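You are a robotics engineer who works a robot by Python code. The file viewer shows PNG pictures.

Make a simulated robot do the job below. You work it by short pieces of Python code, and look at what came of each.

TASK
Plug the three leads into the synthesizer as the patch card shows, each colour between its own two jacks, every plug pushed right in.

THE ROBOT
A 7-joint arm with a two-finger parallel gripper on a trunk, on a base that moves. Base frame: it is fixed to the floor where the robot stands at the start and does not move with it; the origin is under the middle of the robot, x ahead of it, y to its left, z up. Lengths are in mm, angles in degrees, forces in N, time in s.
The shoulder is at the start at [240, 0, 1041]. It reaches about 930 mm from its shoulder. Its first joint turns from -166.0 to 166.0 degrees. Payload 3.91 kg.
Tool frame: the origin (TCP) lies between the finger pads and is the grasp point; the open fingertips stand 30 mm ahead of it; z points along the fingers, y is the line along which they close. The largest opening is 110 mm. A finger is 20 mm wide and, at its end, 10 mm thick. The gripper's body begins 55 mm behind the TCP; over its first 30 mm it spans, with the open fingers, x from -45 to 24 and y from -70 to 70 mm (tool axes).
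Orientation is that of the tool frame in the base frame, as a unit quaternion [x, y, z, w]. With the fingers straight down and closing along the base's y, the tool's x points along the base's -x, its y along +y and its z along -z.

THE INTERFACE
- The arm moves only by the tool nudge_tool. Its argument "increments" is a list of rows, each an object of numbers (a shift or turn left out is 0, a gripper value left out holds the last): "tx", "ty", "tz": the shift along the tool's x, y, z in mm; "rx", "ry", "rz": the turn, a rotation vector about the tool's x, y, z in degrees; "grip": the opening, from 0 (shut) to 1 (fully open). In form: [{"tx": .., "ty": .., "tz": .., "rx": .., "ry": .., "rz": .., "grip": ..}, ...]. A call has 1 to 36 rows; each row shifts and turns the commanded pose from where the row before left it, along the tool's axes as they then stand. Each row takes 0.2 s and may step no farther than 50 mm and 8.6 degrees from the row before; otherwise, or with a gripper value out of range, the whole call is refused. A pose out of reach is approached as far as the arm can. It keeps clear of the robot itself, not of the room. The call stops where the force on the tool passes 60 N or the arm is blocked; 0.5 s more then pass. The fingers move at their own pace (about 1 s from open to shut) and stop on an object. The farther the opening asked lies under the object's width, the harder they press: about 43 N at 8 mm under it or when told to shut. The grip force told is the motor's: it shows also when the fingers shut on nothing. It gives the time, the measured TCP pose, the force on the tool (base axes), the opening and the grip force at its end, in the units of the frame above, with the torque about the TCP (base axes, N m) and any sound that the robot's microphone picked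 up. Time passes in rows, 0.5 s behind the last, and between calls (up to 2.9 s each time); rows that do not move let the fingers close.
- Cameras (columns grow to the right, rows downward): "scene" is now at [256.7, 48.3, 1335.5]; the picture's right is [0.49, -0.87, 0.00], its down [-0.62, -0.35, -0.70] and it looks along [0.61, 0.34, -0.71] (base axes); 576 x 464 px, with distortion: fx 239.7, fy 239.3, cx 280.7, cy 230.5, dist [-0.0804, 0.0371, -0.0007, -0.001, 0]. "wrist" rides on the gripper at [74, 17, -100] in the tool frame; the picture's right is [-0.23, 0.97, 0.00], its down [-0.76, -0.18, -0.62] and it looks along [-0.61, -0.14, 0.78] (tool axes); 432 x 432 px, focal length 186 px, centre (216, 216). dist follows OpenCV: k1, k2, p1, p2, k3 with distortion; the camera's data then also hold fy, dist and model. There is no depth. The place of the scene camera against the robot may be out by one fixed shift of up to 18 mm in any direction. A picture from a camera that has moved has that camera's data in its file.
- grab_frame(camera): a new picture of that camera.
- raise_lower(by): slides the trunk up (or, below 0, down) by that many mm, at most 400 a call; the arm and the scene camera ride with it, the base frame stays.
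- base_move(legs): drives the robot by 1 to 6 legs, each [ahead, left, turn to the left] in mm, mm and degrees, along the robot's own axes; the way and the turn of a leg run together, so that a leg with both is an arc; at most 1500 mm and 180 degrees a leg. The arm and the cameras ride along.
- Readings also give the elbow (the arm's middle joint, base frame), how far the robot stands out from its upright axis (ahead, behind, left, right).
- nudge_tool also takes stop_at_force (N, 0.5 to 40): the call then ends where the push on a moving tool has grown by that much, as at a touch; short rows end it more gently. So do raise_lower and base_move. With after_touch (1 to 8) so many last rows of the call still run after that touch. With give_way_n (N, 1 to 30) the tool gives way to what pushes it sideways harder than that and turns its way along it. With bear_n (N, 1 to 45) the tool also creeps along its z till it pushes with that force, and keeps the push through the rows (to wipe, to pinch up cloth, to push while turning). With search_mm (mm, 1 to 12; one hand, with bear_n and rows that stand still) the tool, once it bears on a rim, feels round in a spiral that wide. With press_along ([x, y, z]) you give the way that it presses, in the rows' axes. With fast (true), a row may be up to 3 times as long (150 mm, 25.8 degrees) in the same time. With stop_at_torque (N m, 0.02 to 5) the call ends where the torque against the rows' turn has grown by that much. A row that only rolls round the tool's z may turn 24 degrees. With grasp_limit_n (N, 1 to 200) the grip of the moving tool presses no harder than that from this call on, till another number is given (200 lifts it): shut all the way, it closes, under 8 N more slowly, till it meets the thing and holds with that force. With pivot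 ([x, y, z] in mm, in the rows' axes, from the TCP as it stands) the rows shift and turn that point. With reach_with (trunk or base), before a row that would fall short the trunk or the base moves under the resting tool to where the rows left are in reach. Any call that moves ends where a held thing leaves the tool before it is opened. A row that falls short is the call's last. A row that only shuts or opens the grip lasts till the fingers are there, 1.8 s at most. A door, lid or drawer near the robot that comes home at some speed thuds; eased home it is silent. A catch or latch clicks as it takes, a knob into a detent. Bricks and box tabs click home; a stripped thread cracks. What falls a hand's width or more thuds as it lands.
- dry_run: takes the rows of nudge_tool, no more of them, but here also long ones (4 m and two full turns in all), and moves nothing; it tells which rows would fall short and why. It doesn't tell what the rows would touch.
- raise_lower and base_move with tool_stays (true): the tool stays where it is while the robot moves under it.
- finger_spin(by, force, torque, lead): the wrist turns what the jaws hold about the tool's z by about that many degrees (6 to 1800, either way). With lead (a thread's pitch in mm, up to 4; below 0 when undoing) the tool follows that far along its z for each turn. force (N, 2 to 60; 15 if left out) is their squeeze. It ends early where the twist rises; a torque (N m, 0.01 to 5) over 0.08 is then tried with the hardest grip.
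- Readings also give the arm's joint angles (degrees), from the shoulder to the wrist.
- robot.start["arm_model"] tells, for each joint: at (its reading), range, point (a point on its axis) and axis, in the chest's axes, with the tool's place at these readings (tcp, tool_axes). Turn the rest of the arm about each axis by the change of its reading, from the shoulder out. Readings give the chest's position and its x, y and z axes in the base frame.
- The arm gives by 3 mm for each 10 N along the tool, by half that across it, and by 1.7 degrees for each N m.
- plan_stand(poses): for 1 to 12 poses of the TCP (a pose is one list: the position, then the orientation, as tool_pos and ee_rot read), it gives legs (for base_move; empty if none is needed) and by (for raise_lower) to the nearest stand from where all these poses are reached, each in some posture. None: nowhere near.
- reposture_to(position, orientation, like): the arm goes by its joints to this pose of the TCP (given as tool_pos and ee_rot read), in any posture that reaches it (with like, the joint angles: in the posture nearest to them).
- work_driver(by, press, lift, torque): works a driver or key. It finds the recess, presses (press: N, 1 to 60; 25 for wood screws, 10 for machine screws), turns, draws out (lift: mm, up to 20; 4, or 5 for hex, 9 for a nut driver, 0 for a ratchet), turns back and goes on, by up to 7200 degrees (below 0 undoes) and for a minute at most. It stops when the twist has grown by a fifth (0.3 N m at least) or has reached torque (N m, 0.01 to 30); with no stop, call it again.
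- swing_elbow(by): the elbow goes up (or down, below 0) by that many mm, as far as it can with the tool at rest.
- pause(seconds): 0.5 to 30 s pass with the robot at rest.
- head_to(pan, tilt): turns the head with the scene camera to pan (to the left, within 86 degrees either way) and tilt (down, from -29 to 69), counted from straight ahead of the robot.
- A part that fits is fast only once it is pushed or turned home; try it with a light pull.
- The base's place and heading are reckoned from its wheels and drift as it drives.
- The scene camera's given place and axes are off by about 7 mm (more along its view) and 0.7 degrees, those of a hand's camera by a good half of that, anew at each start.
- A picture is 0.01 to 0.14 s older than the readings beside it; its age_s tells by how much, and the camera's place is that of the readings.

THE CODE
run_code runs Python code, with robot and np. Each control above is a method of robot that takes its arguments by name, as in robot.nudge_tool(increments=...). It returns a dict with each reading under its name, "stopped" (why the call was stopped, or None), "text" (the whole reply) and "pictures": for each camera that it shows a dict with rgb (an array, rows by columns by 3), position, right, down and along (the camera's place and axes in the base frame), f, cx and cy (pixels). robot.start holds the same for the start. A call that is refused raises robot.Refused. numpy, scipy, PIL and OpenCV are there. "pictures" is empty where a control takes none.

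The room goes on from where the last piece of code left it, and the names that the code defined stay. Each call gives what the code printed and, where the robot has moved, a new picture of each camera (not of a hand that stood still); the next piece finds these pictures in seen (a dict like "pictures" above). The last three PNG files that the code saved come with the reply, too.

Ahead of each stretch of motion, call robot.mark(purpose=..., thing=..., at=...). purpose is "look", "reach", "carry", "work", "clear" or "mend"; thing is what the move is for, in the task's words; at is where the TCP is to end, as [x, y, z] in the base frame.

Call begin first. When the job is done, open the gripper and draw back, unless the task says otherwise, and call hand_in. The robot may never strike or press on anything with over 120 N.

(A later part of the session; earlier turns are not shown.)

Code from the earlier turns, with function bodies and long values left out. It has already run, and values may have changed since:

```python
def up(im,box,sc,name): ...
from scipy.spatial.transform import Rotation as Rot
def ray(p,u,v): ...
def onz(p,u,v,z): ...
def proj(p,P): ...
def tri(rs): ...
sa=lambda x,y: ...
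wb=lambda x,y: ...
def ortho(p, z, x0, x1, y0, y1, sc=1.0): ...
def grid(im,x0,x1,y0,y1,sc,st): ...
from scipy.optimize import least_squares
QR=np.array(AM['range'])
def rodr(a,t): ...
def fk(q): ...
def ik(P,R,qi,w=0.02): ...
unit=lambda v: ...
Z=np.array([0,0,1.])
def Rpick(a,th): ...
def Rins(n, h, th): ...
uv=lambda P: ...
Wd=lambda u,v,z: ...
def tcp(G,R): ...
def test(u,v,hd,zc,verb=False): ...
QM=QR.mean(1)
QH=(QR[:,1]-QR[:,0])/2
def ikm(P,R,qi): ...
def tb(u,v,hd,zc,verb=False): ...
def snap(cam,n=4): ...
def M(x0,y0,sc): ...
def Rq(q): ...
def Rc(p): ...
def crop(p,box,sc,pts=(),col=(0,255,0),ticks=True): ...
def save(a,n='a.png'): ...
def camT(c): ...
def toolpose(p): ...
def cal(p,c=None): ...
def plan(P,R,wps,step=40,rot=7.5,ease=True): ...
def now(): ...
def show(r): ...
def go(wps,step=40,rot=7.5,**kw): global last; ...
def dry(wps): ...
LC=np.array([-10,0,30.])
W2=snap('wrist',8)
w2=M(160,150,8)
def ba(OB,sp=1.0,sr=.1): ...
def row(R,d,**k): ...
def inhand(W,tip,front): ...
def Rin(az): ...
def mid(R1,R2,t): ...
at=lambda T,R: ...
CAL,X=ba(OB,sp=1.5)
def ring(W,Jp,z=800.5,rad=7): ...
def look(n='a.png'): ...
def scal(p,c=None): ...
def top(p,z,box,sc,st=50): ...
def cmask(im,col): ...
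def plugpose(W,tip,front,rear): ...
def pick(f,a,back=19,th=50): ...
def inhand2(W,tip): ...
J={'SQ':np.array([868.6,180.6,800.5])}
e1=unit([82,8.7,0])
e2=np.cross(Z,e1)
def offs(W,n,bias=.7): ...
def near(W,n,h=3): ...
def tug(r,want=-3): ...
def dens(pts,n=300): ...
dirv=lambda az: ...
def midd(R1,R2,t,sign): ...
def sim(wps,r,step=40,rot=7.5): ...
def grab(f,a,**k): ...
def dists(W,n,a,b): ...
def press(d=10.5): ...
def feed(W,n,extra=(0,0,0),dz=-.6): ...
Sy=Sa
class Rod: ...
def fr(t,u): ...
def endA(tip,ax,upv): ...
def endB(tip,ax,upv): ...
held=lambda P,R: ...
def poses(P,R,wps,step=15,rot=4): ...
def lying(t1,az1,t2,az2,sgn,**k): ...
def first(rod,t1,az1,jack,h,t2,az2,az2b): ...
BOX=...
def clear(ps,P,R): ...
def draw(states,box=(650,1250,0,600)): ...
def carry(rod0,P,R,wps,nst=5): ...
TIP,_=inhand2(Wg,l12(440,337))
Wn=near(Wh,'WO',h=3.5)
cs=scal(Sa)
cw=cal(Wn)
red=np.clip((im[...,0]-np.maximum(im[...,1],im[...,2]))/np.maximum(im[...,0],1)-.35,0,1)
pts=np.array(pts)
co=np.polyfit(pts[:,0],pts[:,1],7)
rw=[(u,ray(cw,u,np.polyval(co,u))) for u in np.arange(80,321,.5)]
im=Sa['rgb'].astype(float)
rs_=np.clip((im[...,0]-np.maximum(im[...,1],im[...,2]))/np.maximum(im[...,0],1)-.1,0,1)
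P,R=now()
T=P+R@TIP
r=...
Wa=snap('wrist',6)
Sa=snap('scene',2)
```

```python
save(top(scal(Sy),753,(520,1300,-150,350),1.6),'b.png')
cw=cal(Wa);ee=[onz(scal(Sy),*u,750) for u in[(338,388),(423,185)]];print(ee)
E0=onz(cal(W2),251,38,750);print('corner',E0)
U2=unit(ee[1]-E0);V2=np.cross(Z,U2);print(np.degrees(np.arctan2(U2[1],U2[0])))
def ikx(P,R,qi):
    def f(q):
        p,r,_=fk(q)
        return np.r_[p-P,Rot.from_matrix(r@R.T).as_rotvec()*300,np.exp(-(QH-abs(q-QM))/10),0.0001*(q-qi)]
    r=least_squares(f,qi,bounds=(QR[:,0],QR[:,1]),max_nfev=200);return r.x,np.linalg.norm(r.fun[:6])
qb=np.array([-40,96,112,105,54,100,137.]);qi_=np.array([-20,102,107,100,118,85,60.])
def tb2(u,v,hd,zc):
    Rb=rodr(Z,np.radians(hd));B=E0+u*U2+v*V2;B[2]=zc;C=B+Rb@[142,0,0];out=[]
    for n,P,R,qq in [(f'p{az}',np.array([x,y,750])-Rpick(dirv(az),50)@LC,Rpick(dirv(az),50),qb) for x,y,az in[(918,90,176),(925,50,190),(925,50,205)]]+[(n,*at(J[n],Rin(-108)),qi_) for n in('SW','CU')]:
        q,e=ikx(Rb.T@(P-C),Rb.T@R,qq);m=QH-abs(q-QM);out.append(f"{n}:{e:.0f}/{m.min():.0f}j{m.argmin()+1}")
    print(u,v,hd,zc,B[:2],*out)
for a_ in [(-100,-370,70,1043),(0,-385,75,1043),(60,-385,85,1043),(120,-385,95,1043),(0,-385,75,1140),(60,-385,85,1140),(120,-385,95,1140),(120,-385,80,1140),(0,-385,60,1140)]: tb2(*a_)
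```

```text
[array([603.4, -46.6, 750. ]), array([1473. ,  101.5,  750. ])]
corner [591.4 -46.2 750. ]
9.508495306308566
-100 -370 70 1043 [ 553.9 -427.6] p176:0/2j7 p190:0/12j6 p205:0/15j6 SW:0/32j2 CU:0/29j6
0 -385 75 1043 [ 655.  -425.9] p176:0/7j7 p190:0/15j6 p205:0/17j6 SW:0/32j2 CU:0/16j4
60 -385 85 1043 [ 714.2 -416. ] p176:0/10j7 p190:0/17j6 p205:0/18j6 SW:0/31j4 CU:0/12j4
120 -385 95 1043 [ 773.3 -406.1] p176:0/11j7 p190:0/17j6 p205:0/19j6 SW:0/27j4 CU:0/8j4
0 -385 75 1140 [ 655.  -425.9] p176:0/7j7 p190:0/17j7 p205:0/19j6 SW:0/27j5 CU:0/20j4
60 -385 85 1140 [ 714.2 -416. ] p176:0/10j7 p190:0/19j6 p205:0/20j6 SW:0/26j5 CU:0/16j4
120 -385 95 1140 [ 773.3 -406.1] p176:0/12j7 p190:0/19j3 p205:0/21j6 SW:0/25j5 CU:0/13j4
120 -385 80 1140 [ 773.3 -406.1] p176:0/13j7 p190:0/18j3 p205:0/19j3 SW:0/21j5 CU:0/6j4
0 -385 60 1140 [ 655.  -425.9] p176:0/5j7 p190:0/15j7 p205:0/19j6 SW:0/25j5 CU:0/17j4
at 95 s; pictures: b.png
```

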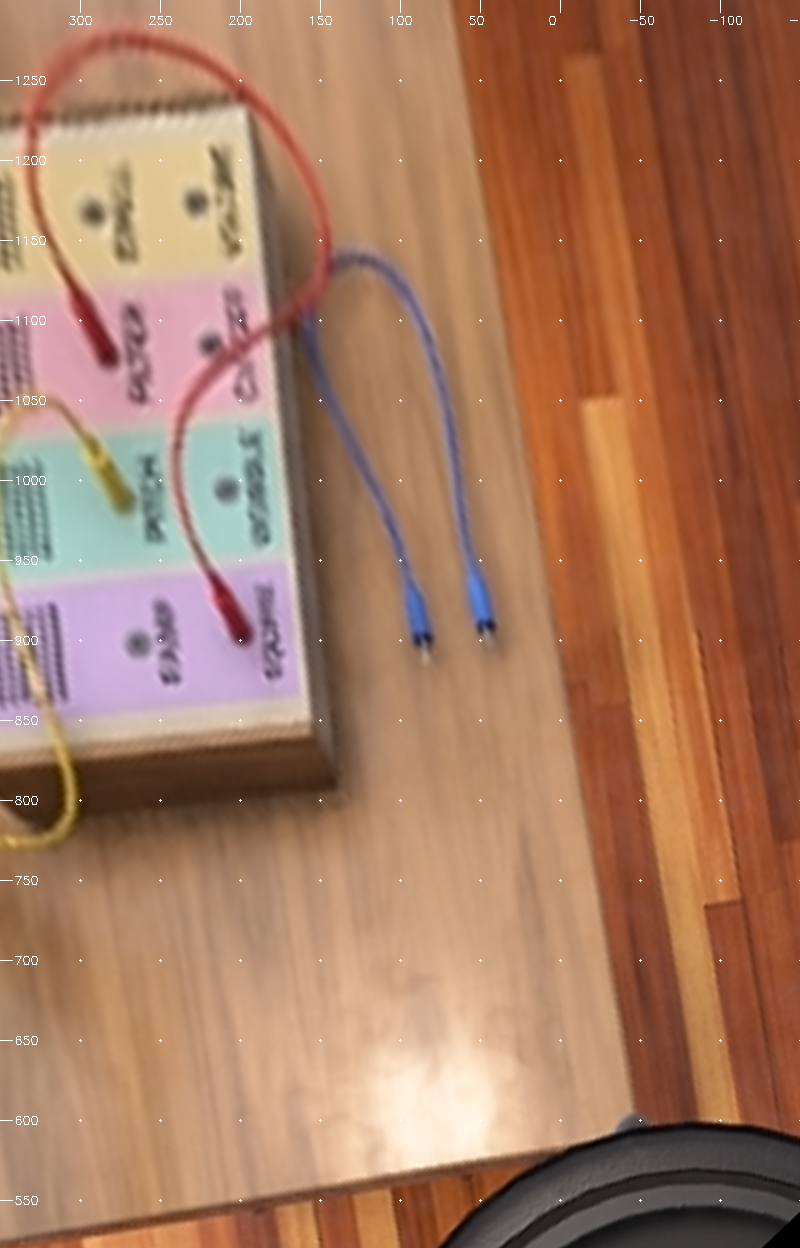

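```python
def first_free(rod,P,R,wps,c2,az2):
    st=[]
    for P_,R_ in poses(P,R,wps,20,6):
        rod.A=endA(*held(P_,R_))
        for k in range(3):
            rod.B=endB(np.array(c2)+28*dirv(az2),dirv(az2),Z);ps=rod.relax(5)
            m=np.degrees(rod.th[-1,2]);az2-=np.sign(m)*max(0,abs(m)-.7)*1.0
        st.append((ps,P_,R_))
    cl=[clear(*x) for x in st];print('az2',az2,{n:(min(c[n] for c in cl),int(np.argmin([c[n] for c in cl]))) for n in BOX},len(st))
    return [st[i] for i in np.linspace(0,len(st)-1,5).astype(int)],az2
B1=np.array([899.4,85.1,755.7]);B2=np.array([906.7,46.1,755.7]);out=[]
for (fa,aa,fb,ab,sg,jn) in [(B1,193,B2,190,-1,'CU'),(B2,190,B1,193,1,'SW'),(B2,190,B1,193,1,'CU')]:
    rod=lying(fa+14*dirv(aa),aa,fb+14*dirv(ab),ab,sg,L=455,lam=95,kt=.8)
    R0=Rpick(dirv(aa),50);P0=fa+14*dirv(aa)-R0@TIP;Ri=Rin(-108)
    wps=[(P0+[5,-5,50],R0),at((fa+J[jn])/2+[0,-20,120],mid(R0,Ri,.55)),at(J[jn]+[0,-5,95],mid(R0,Ri,.95)),at(J[jn]-14*Z,Ri)]
    st,az=first_free(rod,P0,R0,wps,fb-14*dirv(ab),ab);out.append(draw(st,(750,1350,-150,450)))
save(np.vstack(out))
```

```text
az2 191.10415522146857 {'body': (25, 0), 'cam': (77, 25), 'brk': (114, 25), 'wrist': (61, 0)} 26
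az2 269.35422132669873 {'body': (14, 0), 'cam': (110, 0), 'brk': (114, 0), 'wrist': (52, 0)} 26
az2 274.34860511802725 {'body': (14, 0), 'cam': (97, 25), 'brk': (114, 0), 'wrist': (52, 0)} 26
at 95 s; pictures: a.png
```

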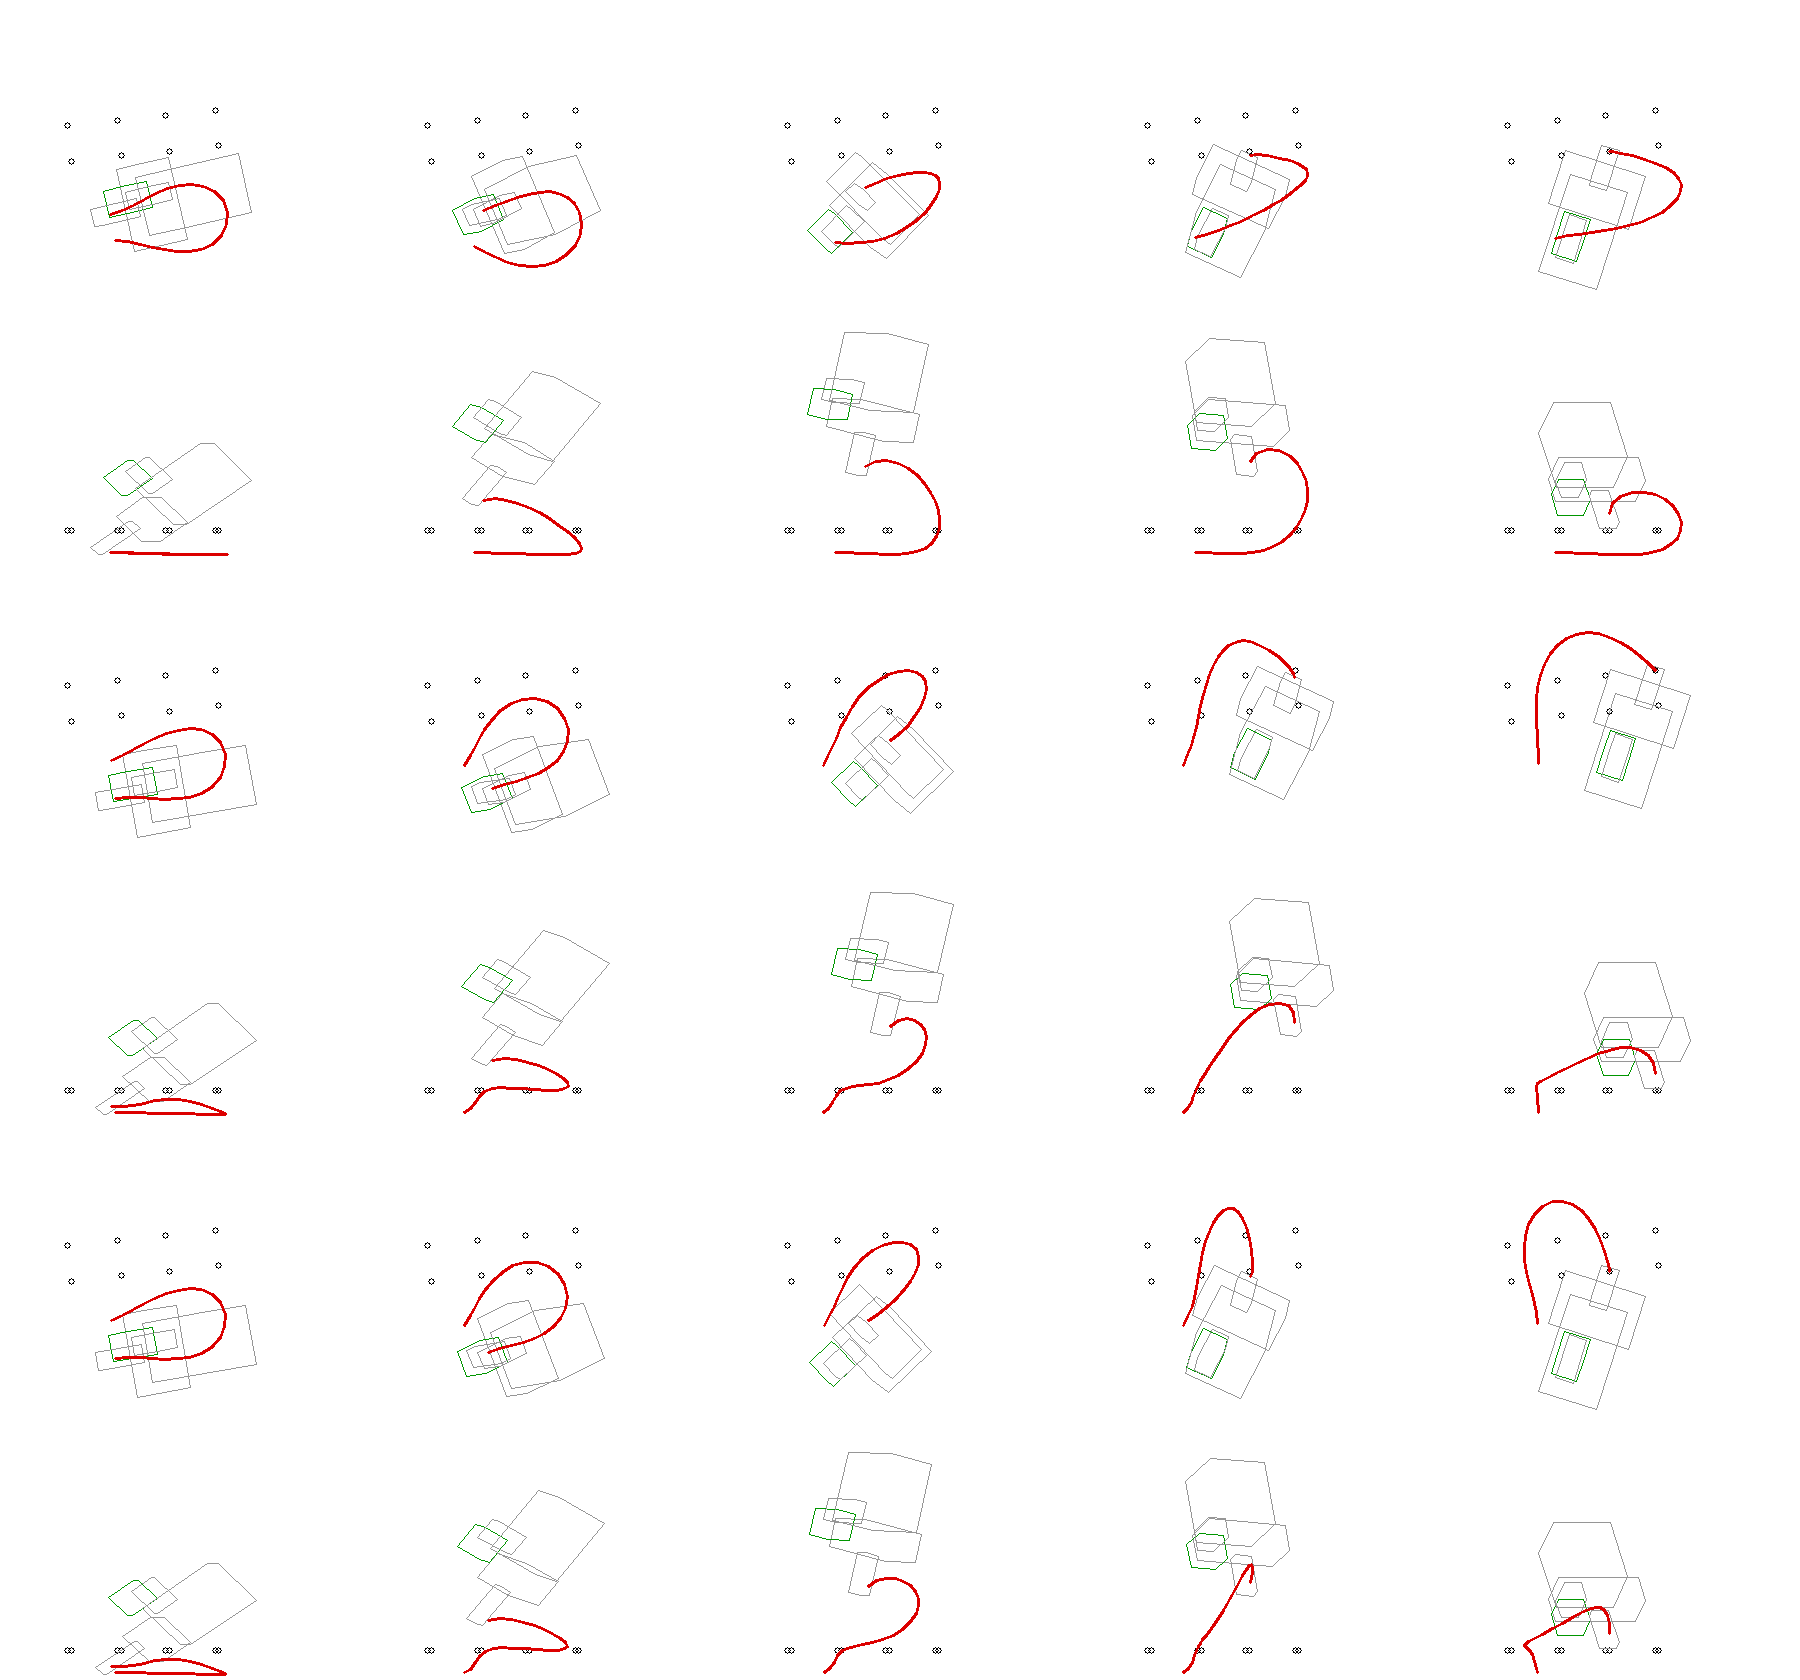

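```python
Bn=np.array([712,-420,90.]);hn=85;Bo=np.array([249.2,-212.1,0]);ho=43.2
Rd=rodr(Z,np.radians(ho-hn));tr=lambda w:(Bo+Rd@(w[0]-Bn),Rd@w[1])
P,R=now();print('hand after drive',Bn+Rd.T@(P-Bo))
R0=Rpick(dirv(176),50);P0=np.array([918,90,750])-R0@LC;Ri=Rin(-108);R1=Rpick(dirv(188),50);P1=np.array([925,50,750])-R1@LC
for w in ([(P0+[0,-20,150],R0),(P0,R0)],[(P0,R0),(P0+[0,0,100],R0),at(J['CU']+[0,0,90],Ri),at(J['CU']-[0,0,20],Ri)],[at(J['CU'],Ri),(at(J['CU'],Ri)[0]-Ri[:,2]*110,Ri),(P1,R1)]):
    rows=plan(P,R,[tr(x) for x in w],48,8.4);print(len(rows),robot.dry_run(increments=rows)['text'])
def leg(p0,h0,p1,h1):
    d=np.array(p1,float)-p0;t=np.radians(h1-h0);L=np.linalg.norm(d)*((t/2)/np.sin(t/2) if abs(t)>1e-6 else 1);an=np.arctan2(d[1],d[0])-np.radians(h0)-t/2
    return [float(L*np.cos(an)),float(L*np.sin(an)),float(h1-h0)]
legs=[leg(Bo[:2],ho,[435,-420],64),leg(np.array([435,-420]),64,Bn[:2],hn)];print(legs)
```

```text
hand after drive [1017.4  248.1 1032.2]
24 every row is in reach
Traceback (most recent call last):
  File "code62", line 7, in <module>
    rows=plan(P,R,[tr(x) for x in w],48,8.4);print(len(rows),robot.dry_run(increments=rows)['text'])
                                                             ~~~~~~~~~~~~~^^^^^^^^^^^^^^^^^
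Refused: the rows must be a list of 1 to 36 entries
at 95 s; pictures: scene, wrist
```

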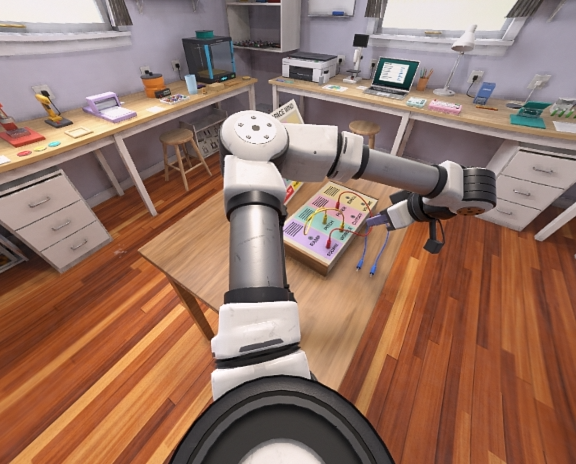

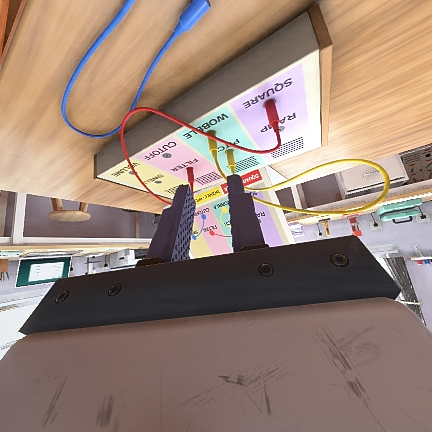

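```python
def longrows(P,R,wps):
    rows=[]
    for p,r_ in wps:
        rows.append(dict(zip(('tx','ty','tz','rx','ry','rz'),map(float,np.r_[R.T@(p-P),np.degrees(Rot.from_matrix(R.T@r_).as_rotvec())]))));P,R=p,r_
    return rows
w=[(P0+[0,-20,150],R0),(P0,R0),(P0+[0,0,100],R0),at(J['CU']+[0,0,90],Ri),at(J['CU']-[0,0,20],Ri),(at(J['CU'],Ri)[0]-Ri[:,2]*110,Ri),(P1,R1),at(J['SW']+[0,0,90],Ri),at(J['SW']-[0,0,20],Ri),(at(J['SW'],Ri)[0]-Ri[:,2]*170,Ri)]
print(robot.dry_run(increments=longrows(P,R,[tr(x) for x in w]))['text'])
def leg(p0,h0,p1,h1):
    d=np.array(p1,float)-p0;t=np.radians(h1-h0);L=np.linalg.norm(d)*((t/2)/np.sin(t/2) if abs(t)>1e-6 else 1);an=np.arctan2(d[1],d[0])-np.radians(h0)-t/2
    return [float(L*np.cos(an)),float(L*np.sin(an)),float(h1-h0)]
legs=[leg(Bo[:2],ho,[435,-420],64),leg(np.array([435,-420]),64,Bn[:2],hn)];print(legs)
```

```text
every row is in reach
[[-57.394841204411, -274.42550896119116, 20.799999999999997], [74.44100303857672, -268.42558523242184, 21.0]]
at 95 s; pictures: scene, wrist
```

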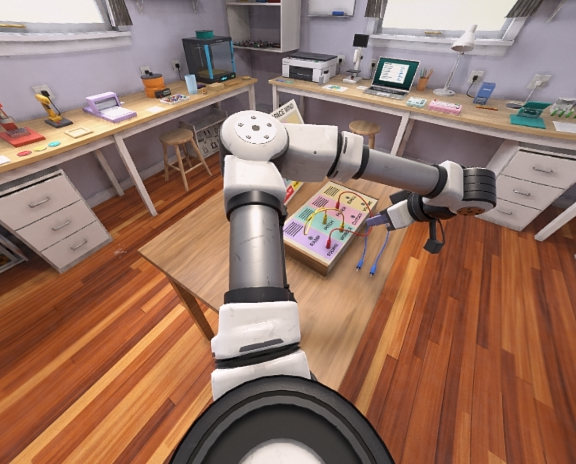

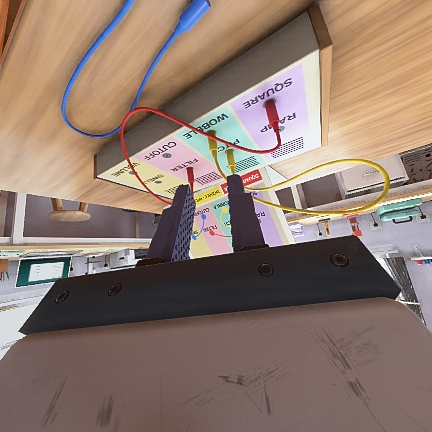

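```python
robot.mark(purpose='reach',thing='first plug of the blue lead',at=[1017,248,1032])
r=robot.raise_lower(by=90);show(r)
r=robot.base_move(legs=legs);show(r)
r=robot.head_to(pan=-30,tilt=52);show(r)
Sb=snap('scene',3);Wb=snap('wrist',6)
save(crop(Sb,(190,130,400,320),5,proj(scal(Sb),list(J.values())+[B1,B2])))
```

```text
{'stopped': None, 'time': 96.3, 'tool_pos': [923.1, 82.8, 1030.6], 'wrist_force': [-0.2, 0.2, 0.2], 'wrist_torque': [0.04, 0.0, 0.0], 'grip_width': 28.0, 'gripper_force': 0.0, 'joint angles': [-12.6, 110.7, 96.0, 110.5, 103.5, 102.3, 52.3], 'elbow': [645.4, 212.2, 1256.1], 'robot x, y, heading': [249.2, -212.1, 43.2], 'chest position': [354.2, -115.6, 1130.8]}
{'stopped': None, 'time': 101.5, 'tool_pos': [1040.0, 235.4, 1032.3], 'wrist_force': [-0.6, 0.5, 0.6], 'wrist_torque': [0.0, -0.02, -0.03], 'grip_width': 28.0, 'gripper_force': 0.1, 'joint angles': [-12.6, 110.7, 96.0, 110.5, 103.5, 102.3, 52.3], 'elbow': [745.7, 153.9, 1258.7], 'robot x, y, heading': [719.2, -425.5, 83.4], 'chest position': [733.1, -284.0, 1132.3]}
{'stopped': None, 'time': 102.8, 'tool_pos': [1040.5, 235.5, 1032.1], 'wrist_force': [-0.2, -0.3, -0.1], 'wrist_torque': [0.0, 0.01, -0.01], 'grip_width': 28.0, 'gripper_force': 0.1, 'joint angles': [-12.6, 110.7, 96.0, 110.5, 103.5, 102.3, 52.3], 'elbow': [744.2, 153.4, 1255.7], 'robot x, y, heading': [719.6, -425.4, 83.4], 'chest position': [733.6, -284.0, 1132.3]}
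at 103 s; pictures: scene, wrist, a.png
```

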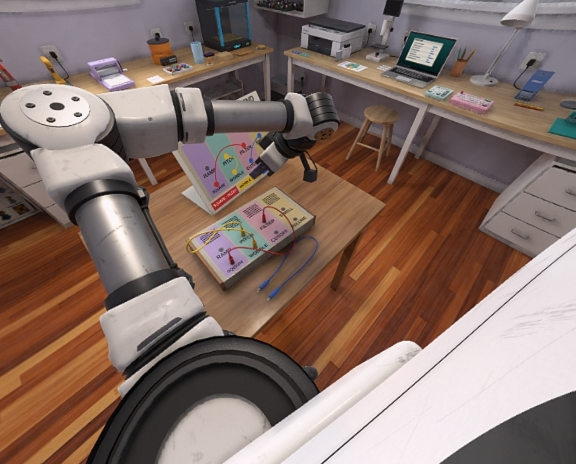

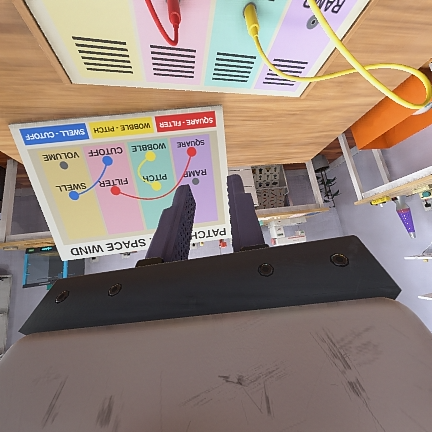

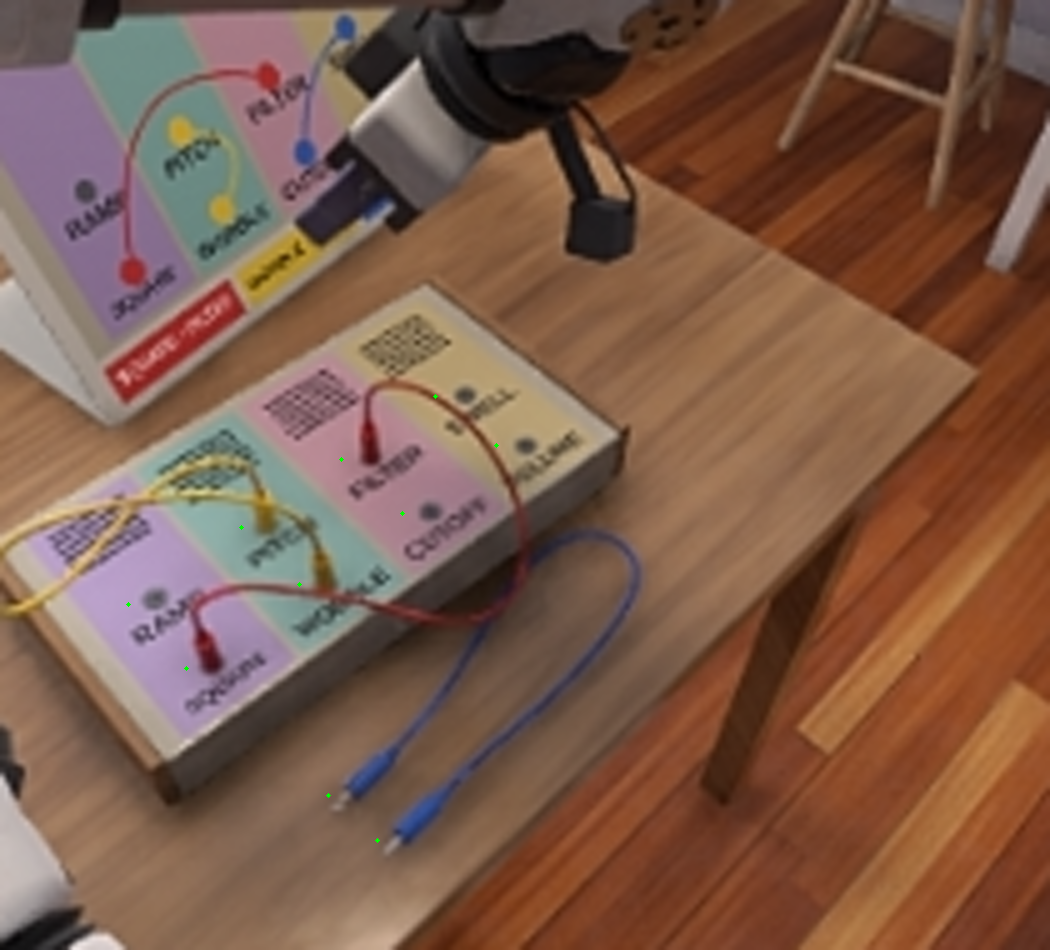

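```python
sc_=M(190,130,5);cs=scal(Sb)
old=np.array([J['RA'],J['CU'],J['SW'],J['VO'],B1,B2]);new=np.array([onz(cs,*sc_(*u),o[2]) for u,o in zip([(155,599),(431,512),(466,395),(526,446),(351,794),(402,837)],old)])
def rigid(old,new):
    a=old[:,:2]-old[:,:2].mean(0);b=new[:,:2]-new[:,:2].mean(0);t=np.arctan2((a[:,0]*b[:,1]-a[:,1]*b[:,0]).sum(),(a*b).sum());Rr=rodr(Z,t);d=new.mean(0)-Rr@old.mean(0);d[2]=0;return Rr,d,np.degrees(t)
Rr,dd,t=rigid(old,new);print(t,new-old,old@Rr.T+dd-new)
Jold=dict(J);J={k:Rr@v+dd for k,v in J.items()};B1=Rr@B1+dd;B2=Rr@B2+dd;e1=Rr@e1;e2=Rr@e2
print(J,B1,B2,ring(Wb,J['RA']))
save(top(cs,755.7,(850,1200,-30,230),3.5))
# red loop from the two scene views
def moved(p):
    q=dict(p);q.update(position=Rr@p['position']+dd,right=Rr@p['right'],down=Rr@p['down'],along=Rr@p['along']);return q
cw=moved(cal(Wa));wa=M(0,0,3)
rw=[ray(cw,*wa(*u)) for u in dens([(835,420),(815,455),(760,455),(690,433),(600,397),(510,355),(440,326),(390,340),(367,400),(385,480),(430,555),(500,608)])]
for px in [(215,595),(260,588),(320,596),(380,609),(440,622),(485,616),(515,590),(525,540),(510,480),(475,425),(430,392),(390,383)]:
    print(px,min((tri([ray(cs,*sc_(*px)),w]) for w in rw),key=lambda t:t[1][0]))
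```

```text
-1.343305583532456 [[ 14.4  -6.7   0. ]
 [ 15.3 -10.5   0. ]
 [ 17.4 -12.1   0. ]
 [ 15.3 -12.4   0. ]
 [ 10.9  -7.3   0. ]
 [ 12.2  -7.2   0. ]] [[ 1.4  0.2  0. ]
 [-0.5  0.   0. ]
 [-1.  -0.2  0. ]
 [-0.3  0.1  0. ]
 [ 1.3  0.1 -0. ]
 [-0.9 -0.2  0. ]]
{'SQ': array([883. , 174. , 800.5]), 'RA': array([878.1, 233.8, 800.5]), 'WO': array([966.7, 182.5, 800.5]), 'PI': array([961.5, 240.6, 800.5]), 'CU': array([1047.5,  187.6,  800.5]), 'FI': array([1042.5,  247.4,  800.5]), 'VO': array([1129.7,  194.4,  800.5]), 'SW': array([1124.8,  254.2,  800.5])} [911.6  77.8 755.7] [918.   38.7 755.7] (array([877.3, 238.4, 800.5]), 0.43)
(215, 595) (array([895.4, 173.6, 861.8]), [0.2, 0.2])
(260, 588) (array([920. , 170.5, 850.1]), [0.1, 0.1])
(320, 596) (array([949.3, 157.9, 830.6]), [0.1, 0.1])
(380, 609) (array([977.3, 140.6, 812.3]), [0.2, 0.2])
(440, 622) (array([958.9,  53.6, 928. ]), [0.0, 0.0])
(485, 616) (array([1040.9,  121.7,  768.2]), [0.1, 0.1])
(515, 590) (array([1060.4,  117.4,  785.3]), [0.1, 0.1])
(525, 540) (array([1163.8,  225.6,  631.5]), [0.1, 0.1])
(510, 480) (array([1088.7,  160.3,  829.6]), [0.0, 0.0])
(475, 425) (array([1084.3,  190.4,  856.1]), [0.0, 0.0])
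(430, 392) (array([1582. ,  953.7,  -95.6]), [1.3, 1.3])
(390, 383) (array([1477.4,  912.5,   28.6]), [1.0, 1.0])
at 103 s; pictures: a.png
```

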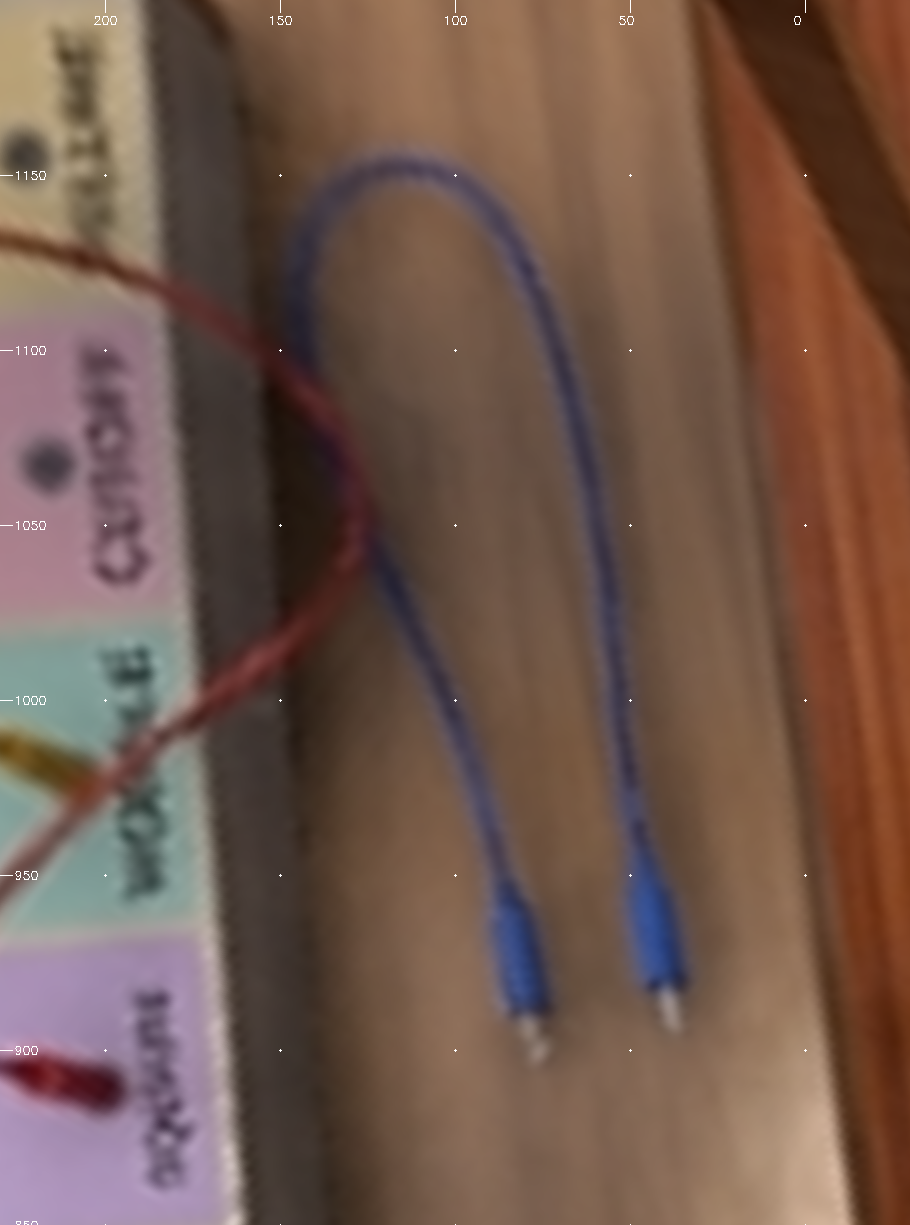

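```python
P,R=now();Rp=Rpick(dirv(176),50);G=np.array([930,79,750.])
wps=[(np.array([975,105,965.]),mid(R,Rp,.65)),(np.array([947,76,875.]),mid(R,Rp,.96)),(G+[0,0,34]-Rp@LC,Rp)]
if sim(wps+[(G-Rp@LC,Rp)],r):
    robot.mark(purpose='reach',thing='first plug of the blue lead',at=(G-Rp@LC).tolist())
    r=go(wps)
    Wa2=snap('wrist',6);Sa=snap('scene',2)
    save(crop(Wa2,(160,150,280,270),8));save(crop(Sa,(210,190,350,330),7),'b.png')
```

```text
0 [1034.9  221.4 1031.9] [-13.9 110.8  94.5 112.2 100.4 102.3  58.2] 0 elbow [ 737.4  154.5 1257.7]
4 [1013.2  171.5 1018.8] [-16.3 108.9  91.3 116.4  89.7 103.8  80.6] 0 elbow [ 722.4  157.1 1248.4]
8 [992.5 131.4 993.1] [-15.9 105.1  92.2 117.9  81.7 107.4 102. ] 0 elbow [ 724.1  164.4 1224.8]
12 [972.3 101.7 960.5] [-13.5 100.2  96.3 117.7  77.1 112.3 123. ] 0 elbow [ 737.8  171.9 1192.5]
16 [950.2  78.6 905.7] [ -9.5  95.2 105.6 116.7  77.  115.  144.2] 0 elbow [ 761.4  175.9 1155.5]
20 [946.5  77.8 776.9] [ -2.7  84.2 119.8 105.6  88.1 110.6 160.2] 0 elbow [ 800.4  168.7 1078.4]
21 every row is in reach
{'stopped': None, 'time': 107.3, 'tool_pos': [948.8, 75.8, 810.9], 'wrist_force': [0.4, 0.3, 0.8], 'wrist_torque': [0.01, 0.04, -0.01], 'grip_width': 28.0, 'gripper_force': 0.1, 'joint angles': [2.6, 96.8, 125.4, 108.4, 76.8, 101.6, 160.9], 'elbow': [830.0, 166.3, 1153.2], "joints allow a turn about the tool's z of": [10.0, -340.0], 'robot x, y, heading': [719.6, -425.4, 83.4], 'chest position': [733.2, -283.7, 1131.5]}
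err [ 3.2 -1.5 -0.2] [0.1 0.1 0.3]
at 107 s; pictures: scene, wrist, a.png, b.png
```

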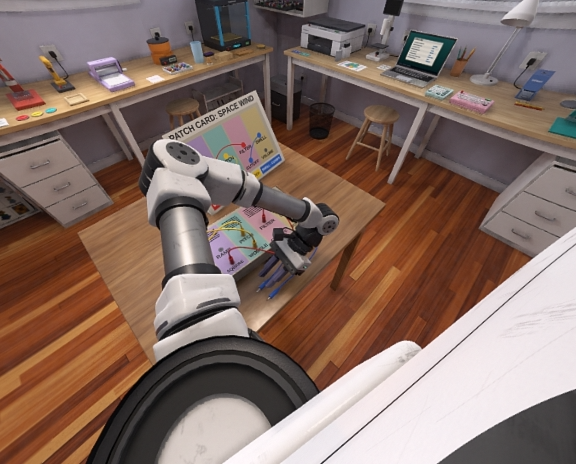

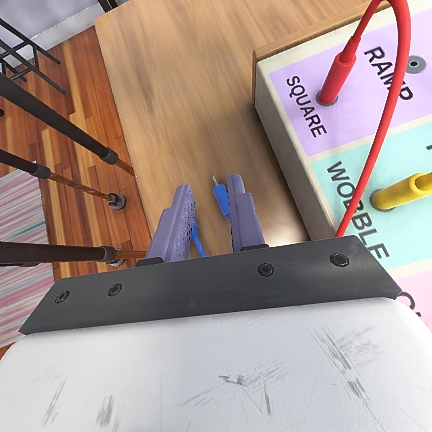

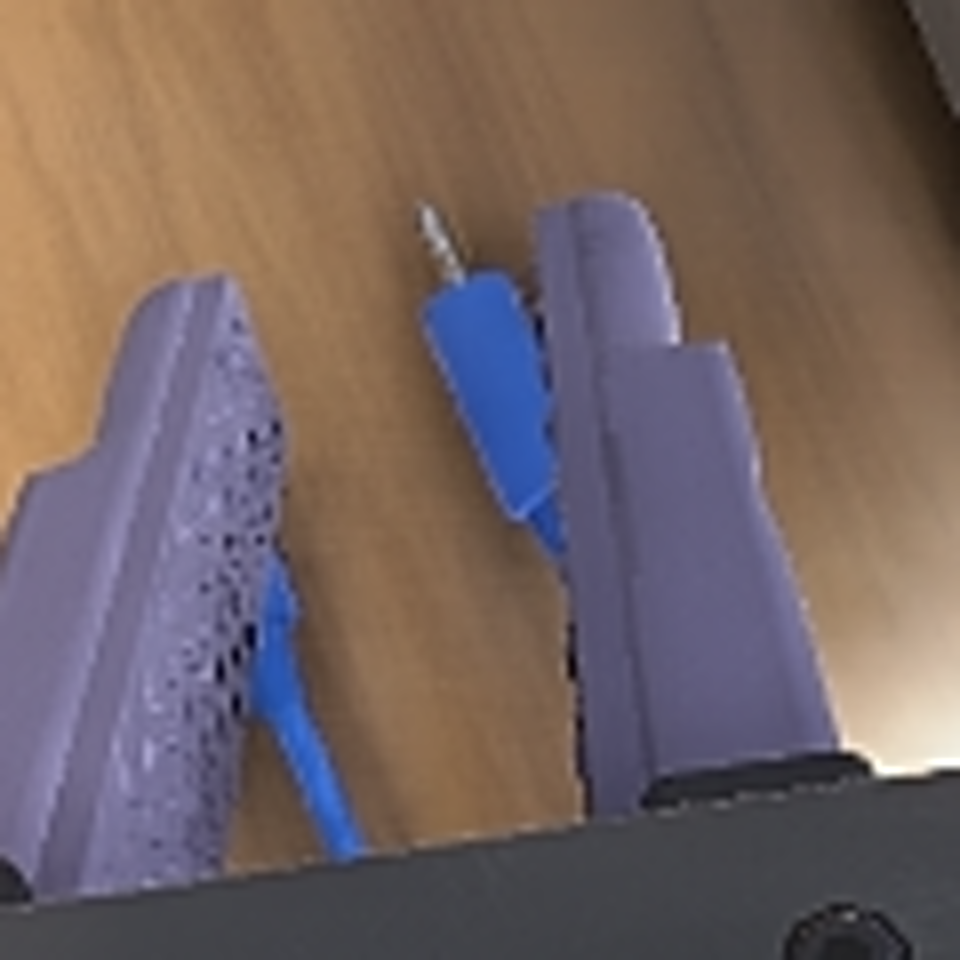

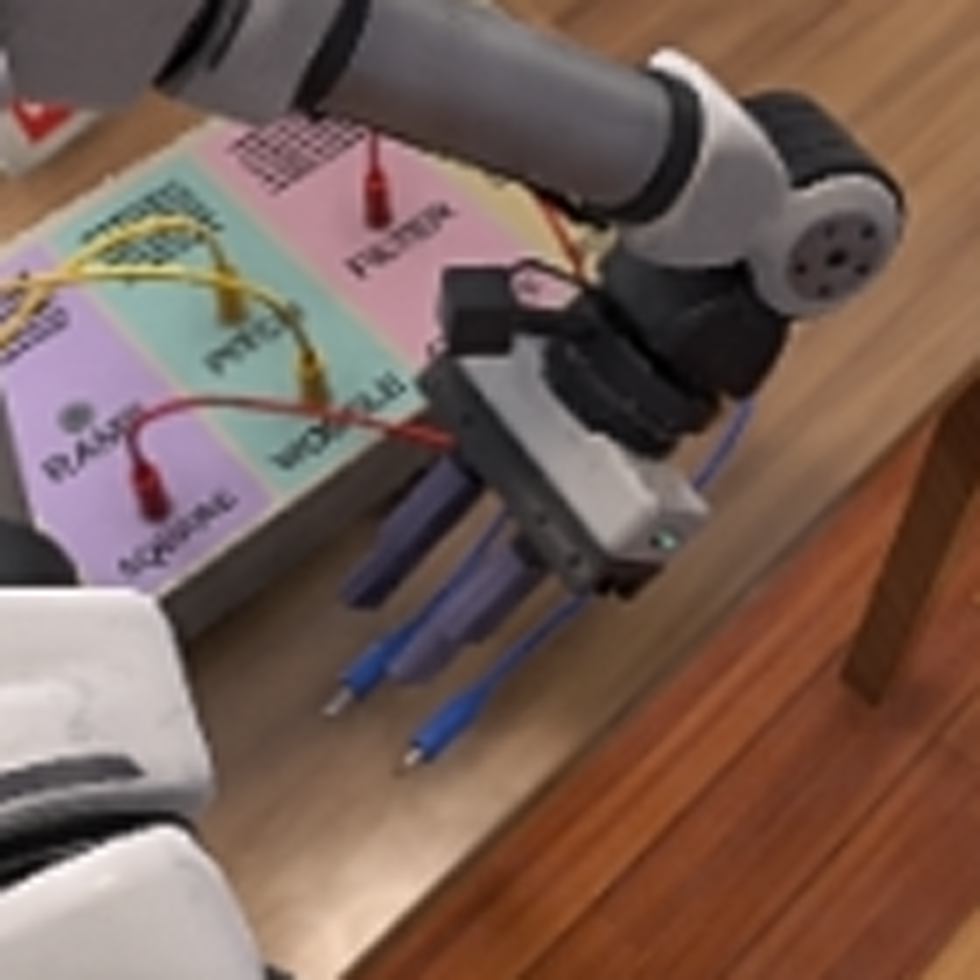

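```python
f,a=plugpose(Wa2,w2(419,205),w2(464,290),w2(555,497))
c=cal(Wa2);print(ring(Wa2,J['RA']),ring(Wa2,J['SQ']),ring(Wa2,J['WO']))
save(top(c,800.5,(800,1020,110,260),4.5,20))
for az in (176,179):
    Rt=Rpick(dirv(az),50);G=f-19*a;G[2]=750;Pt=G-Rt@LC
    print(az,G,[Pt+Rt@[x,y,z] for x,y,z in[(-45,70,-55),(-45,70,-85),(-15,70,-55),(-45,57,-55)]])
for u in[(57,279),(356,235),(400,291),(18,331)]:
    o,d=ray(camT(CAL),*u);print(o+d*(-55-o[2])/d[2],o+d*(24-o[0])/d[0])
```

```text
front [909.9  81.6 755.7] az -168.5 len 28.6 12.9
(array([878.7, 236. , 800.5]), 0.6) (array([883.2, 175.6, 800.5]), 0.72) (array([964.5, 182.3, 800.5]), 0.64)
176 [928.5  85.4 750. ] [array([1020.8,  149.1,  777.8]), array([1043.7,  147.5,  797.1]), array([1001.5,  150.5,  800.8]), array([1019.9,  136.2,  777.8])]
179 [928.5  85.4 750. ] [array([1017.3,  153.9,  777.8]), array([1040.3,  153.5,  797.1]), array([998. , 154.2, 800.8]), array([1017.1,  140.9,  777.8])]
[ 23.9 -52.6 -55. ] [ 24.  -52.5 -55.1]
[ 23.7  53.9 -55. ] [ 24.   53.6 -55.3]
[-15.  79. -55.] [ 24.   53.  -73.4]
[ -14.  -110.2  -55. ] [ 24.  -52.5 -73.1]
at 107 s; pictures: a.png
```

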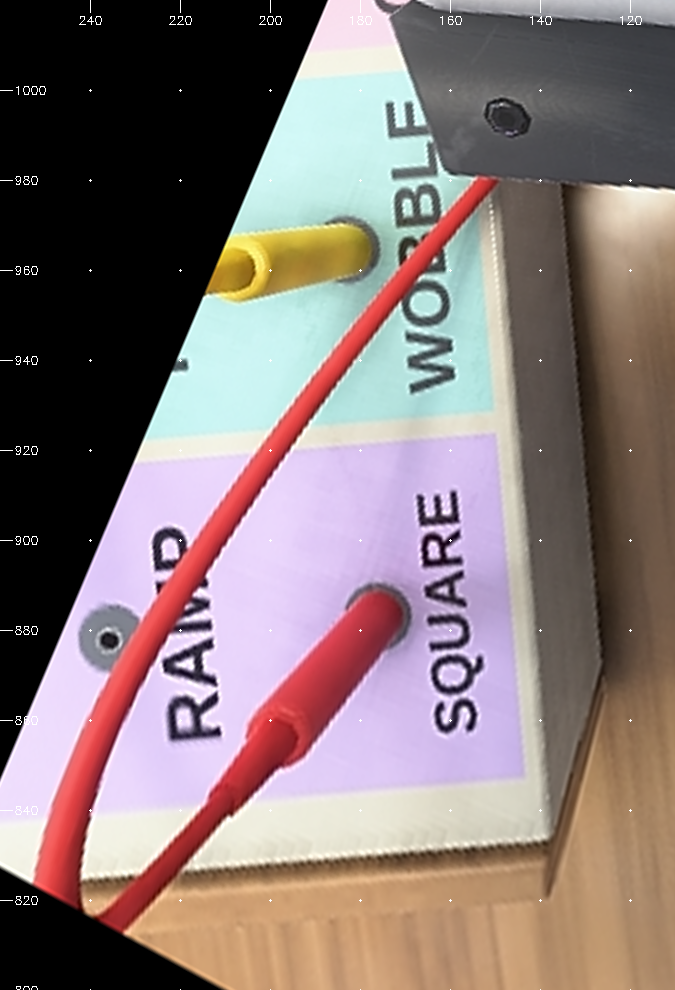

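```python
G=f-18.5*a+[0,-2.5,0]
r,Wg=grab(G+18.5*dirv(176),dirv(176),back=18.5)
Sa=snap('scene',2);save(crop(Sa,(210,190,350,330),7),'b.png')
```

```text
{'stopped': "stopped in row 12: the force on the tool changed by as much as was asked; the commanded pose now lies on the row's line, as far along as the tool got", 'time': 110.1, 'tool_pos': [942.9, 82.5, 777.1], 'wrist_force': [-0.2, 0.4, 0.7], 'wrist_torque': [-0.01, 0.0, 0.03], 'grip_width': 28.0, 'gripper_force': 0.1, 'joint angles': [2.9, 93.7, 128.3, 106.0, 80.4, 99.5, 161.9], 'elbow': [832.9, 167.2, 1131.0], "joints allow a turn about the tool's z of": [10.0, -340.0], 'robot x, y, heading': [719.6, -425.4, 83.4], 'chest position': [733.3, -283.6, 1131.4], 'stopped in row 12': "the force on the tool changed by as much as was asked; the commanded pose now lies on the row's line, as far along as the tool got"}
corner [927.2  82.4 751.9] aim [928.   82.8 754. ]
back 17.737963136534
{'stopped': None, 'time': 110.8, 'tool_pos': [941.3, 82.0, 777.1], 'wrist_force': [0.2, 0.1, 0.3], 'mean force': [0.01, -0.21, 0.07], 'wrist_torque': [0.03, 0.01, 0.03], 'grip_width': 10.5, 'gripper_force': 43.0, 'joint angles': [2.7, 93.8, 128.4, 106.1, 80.5, 99.5, 162.0], 'elbow': [832.5, 168.6, 1135.2], "joints allow a turn about the tool's z of": [10.0, -340.0], 'robot x, y, heading': [719.6, -425.4, 83.4], 'chest position': [733.3, -283.6, 1131.4]}
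at 111 s; pictures: scene, wrist, a.png, b.png
```

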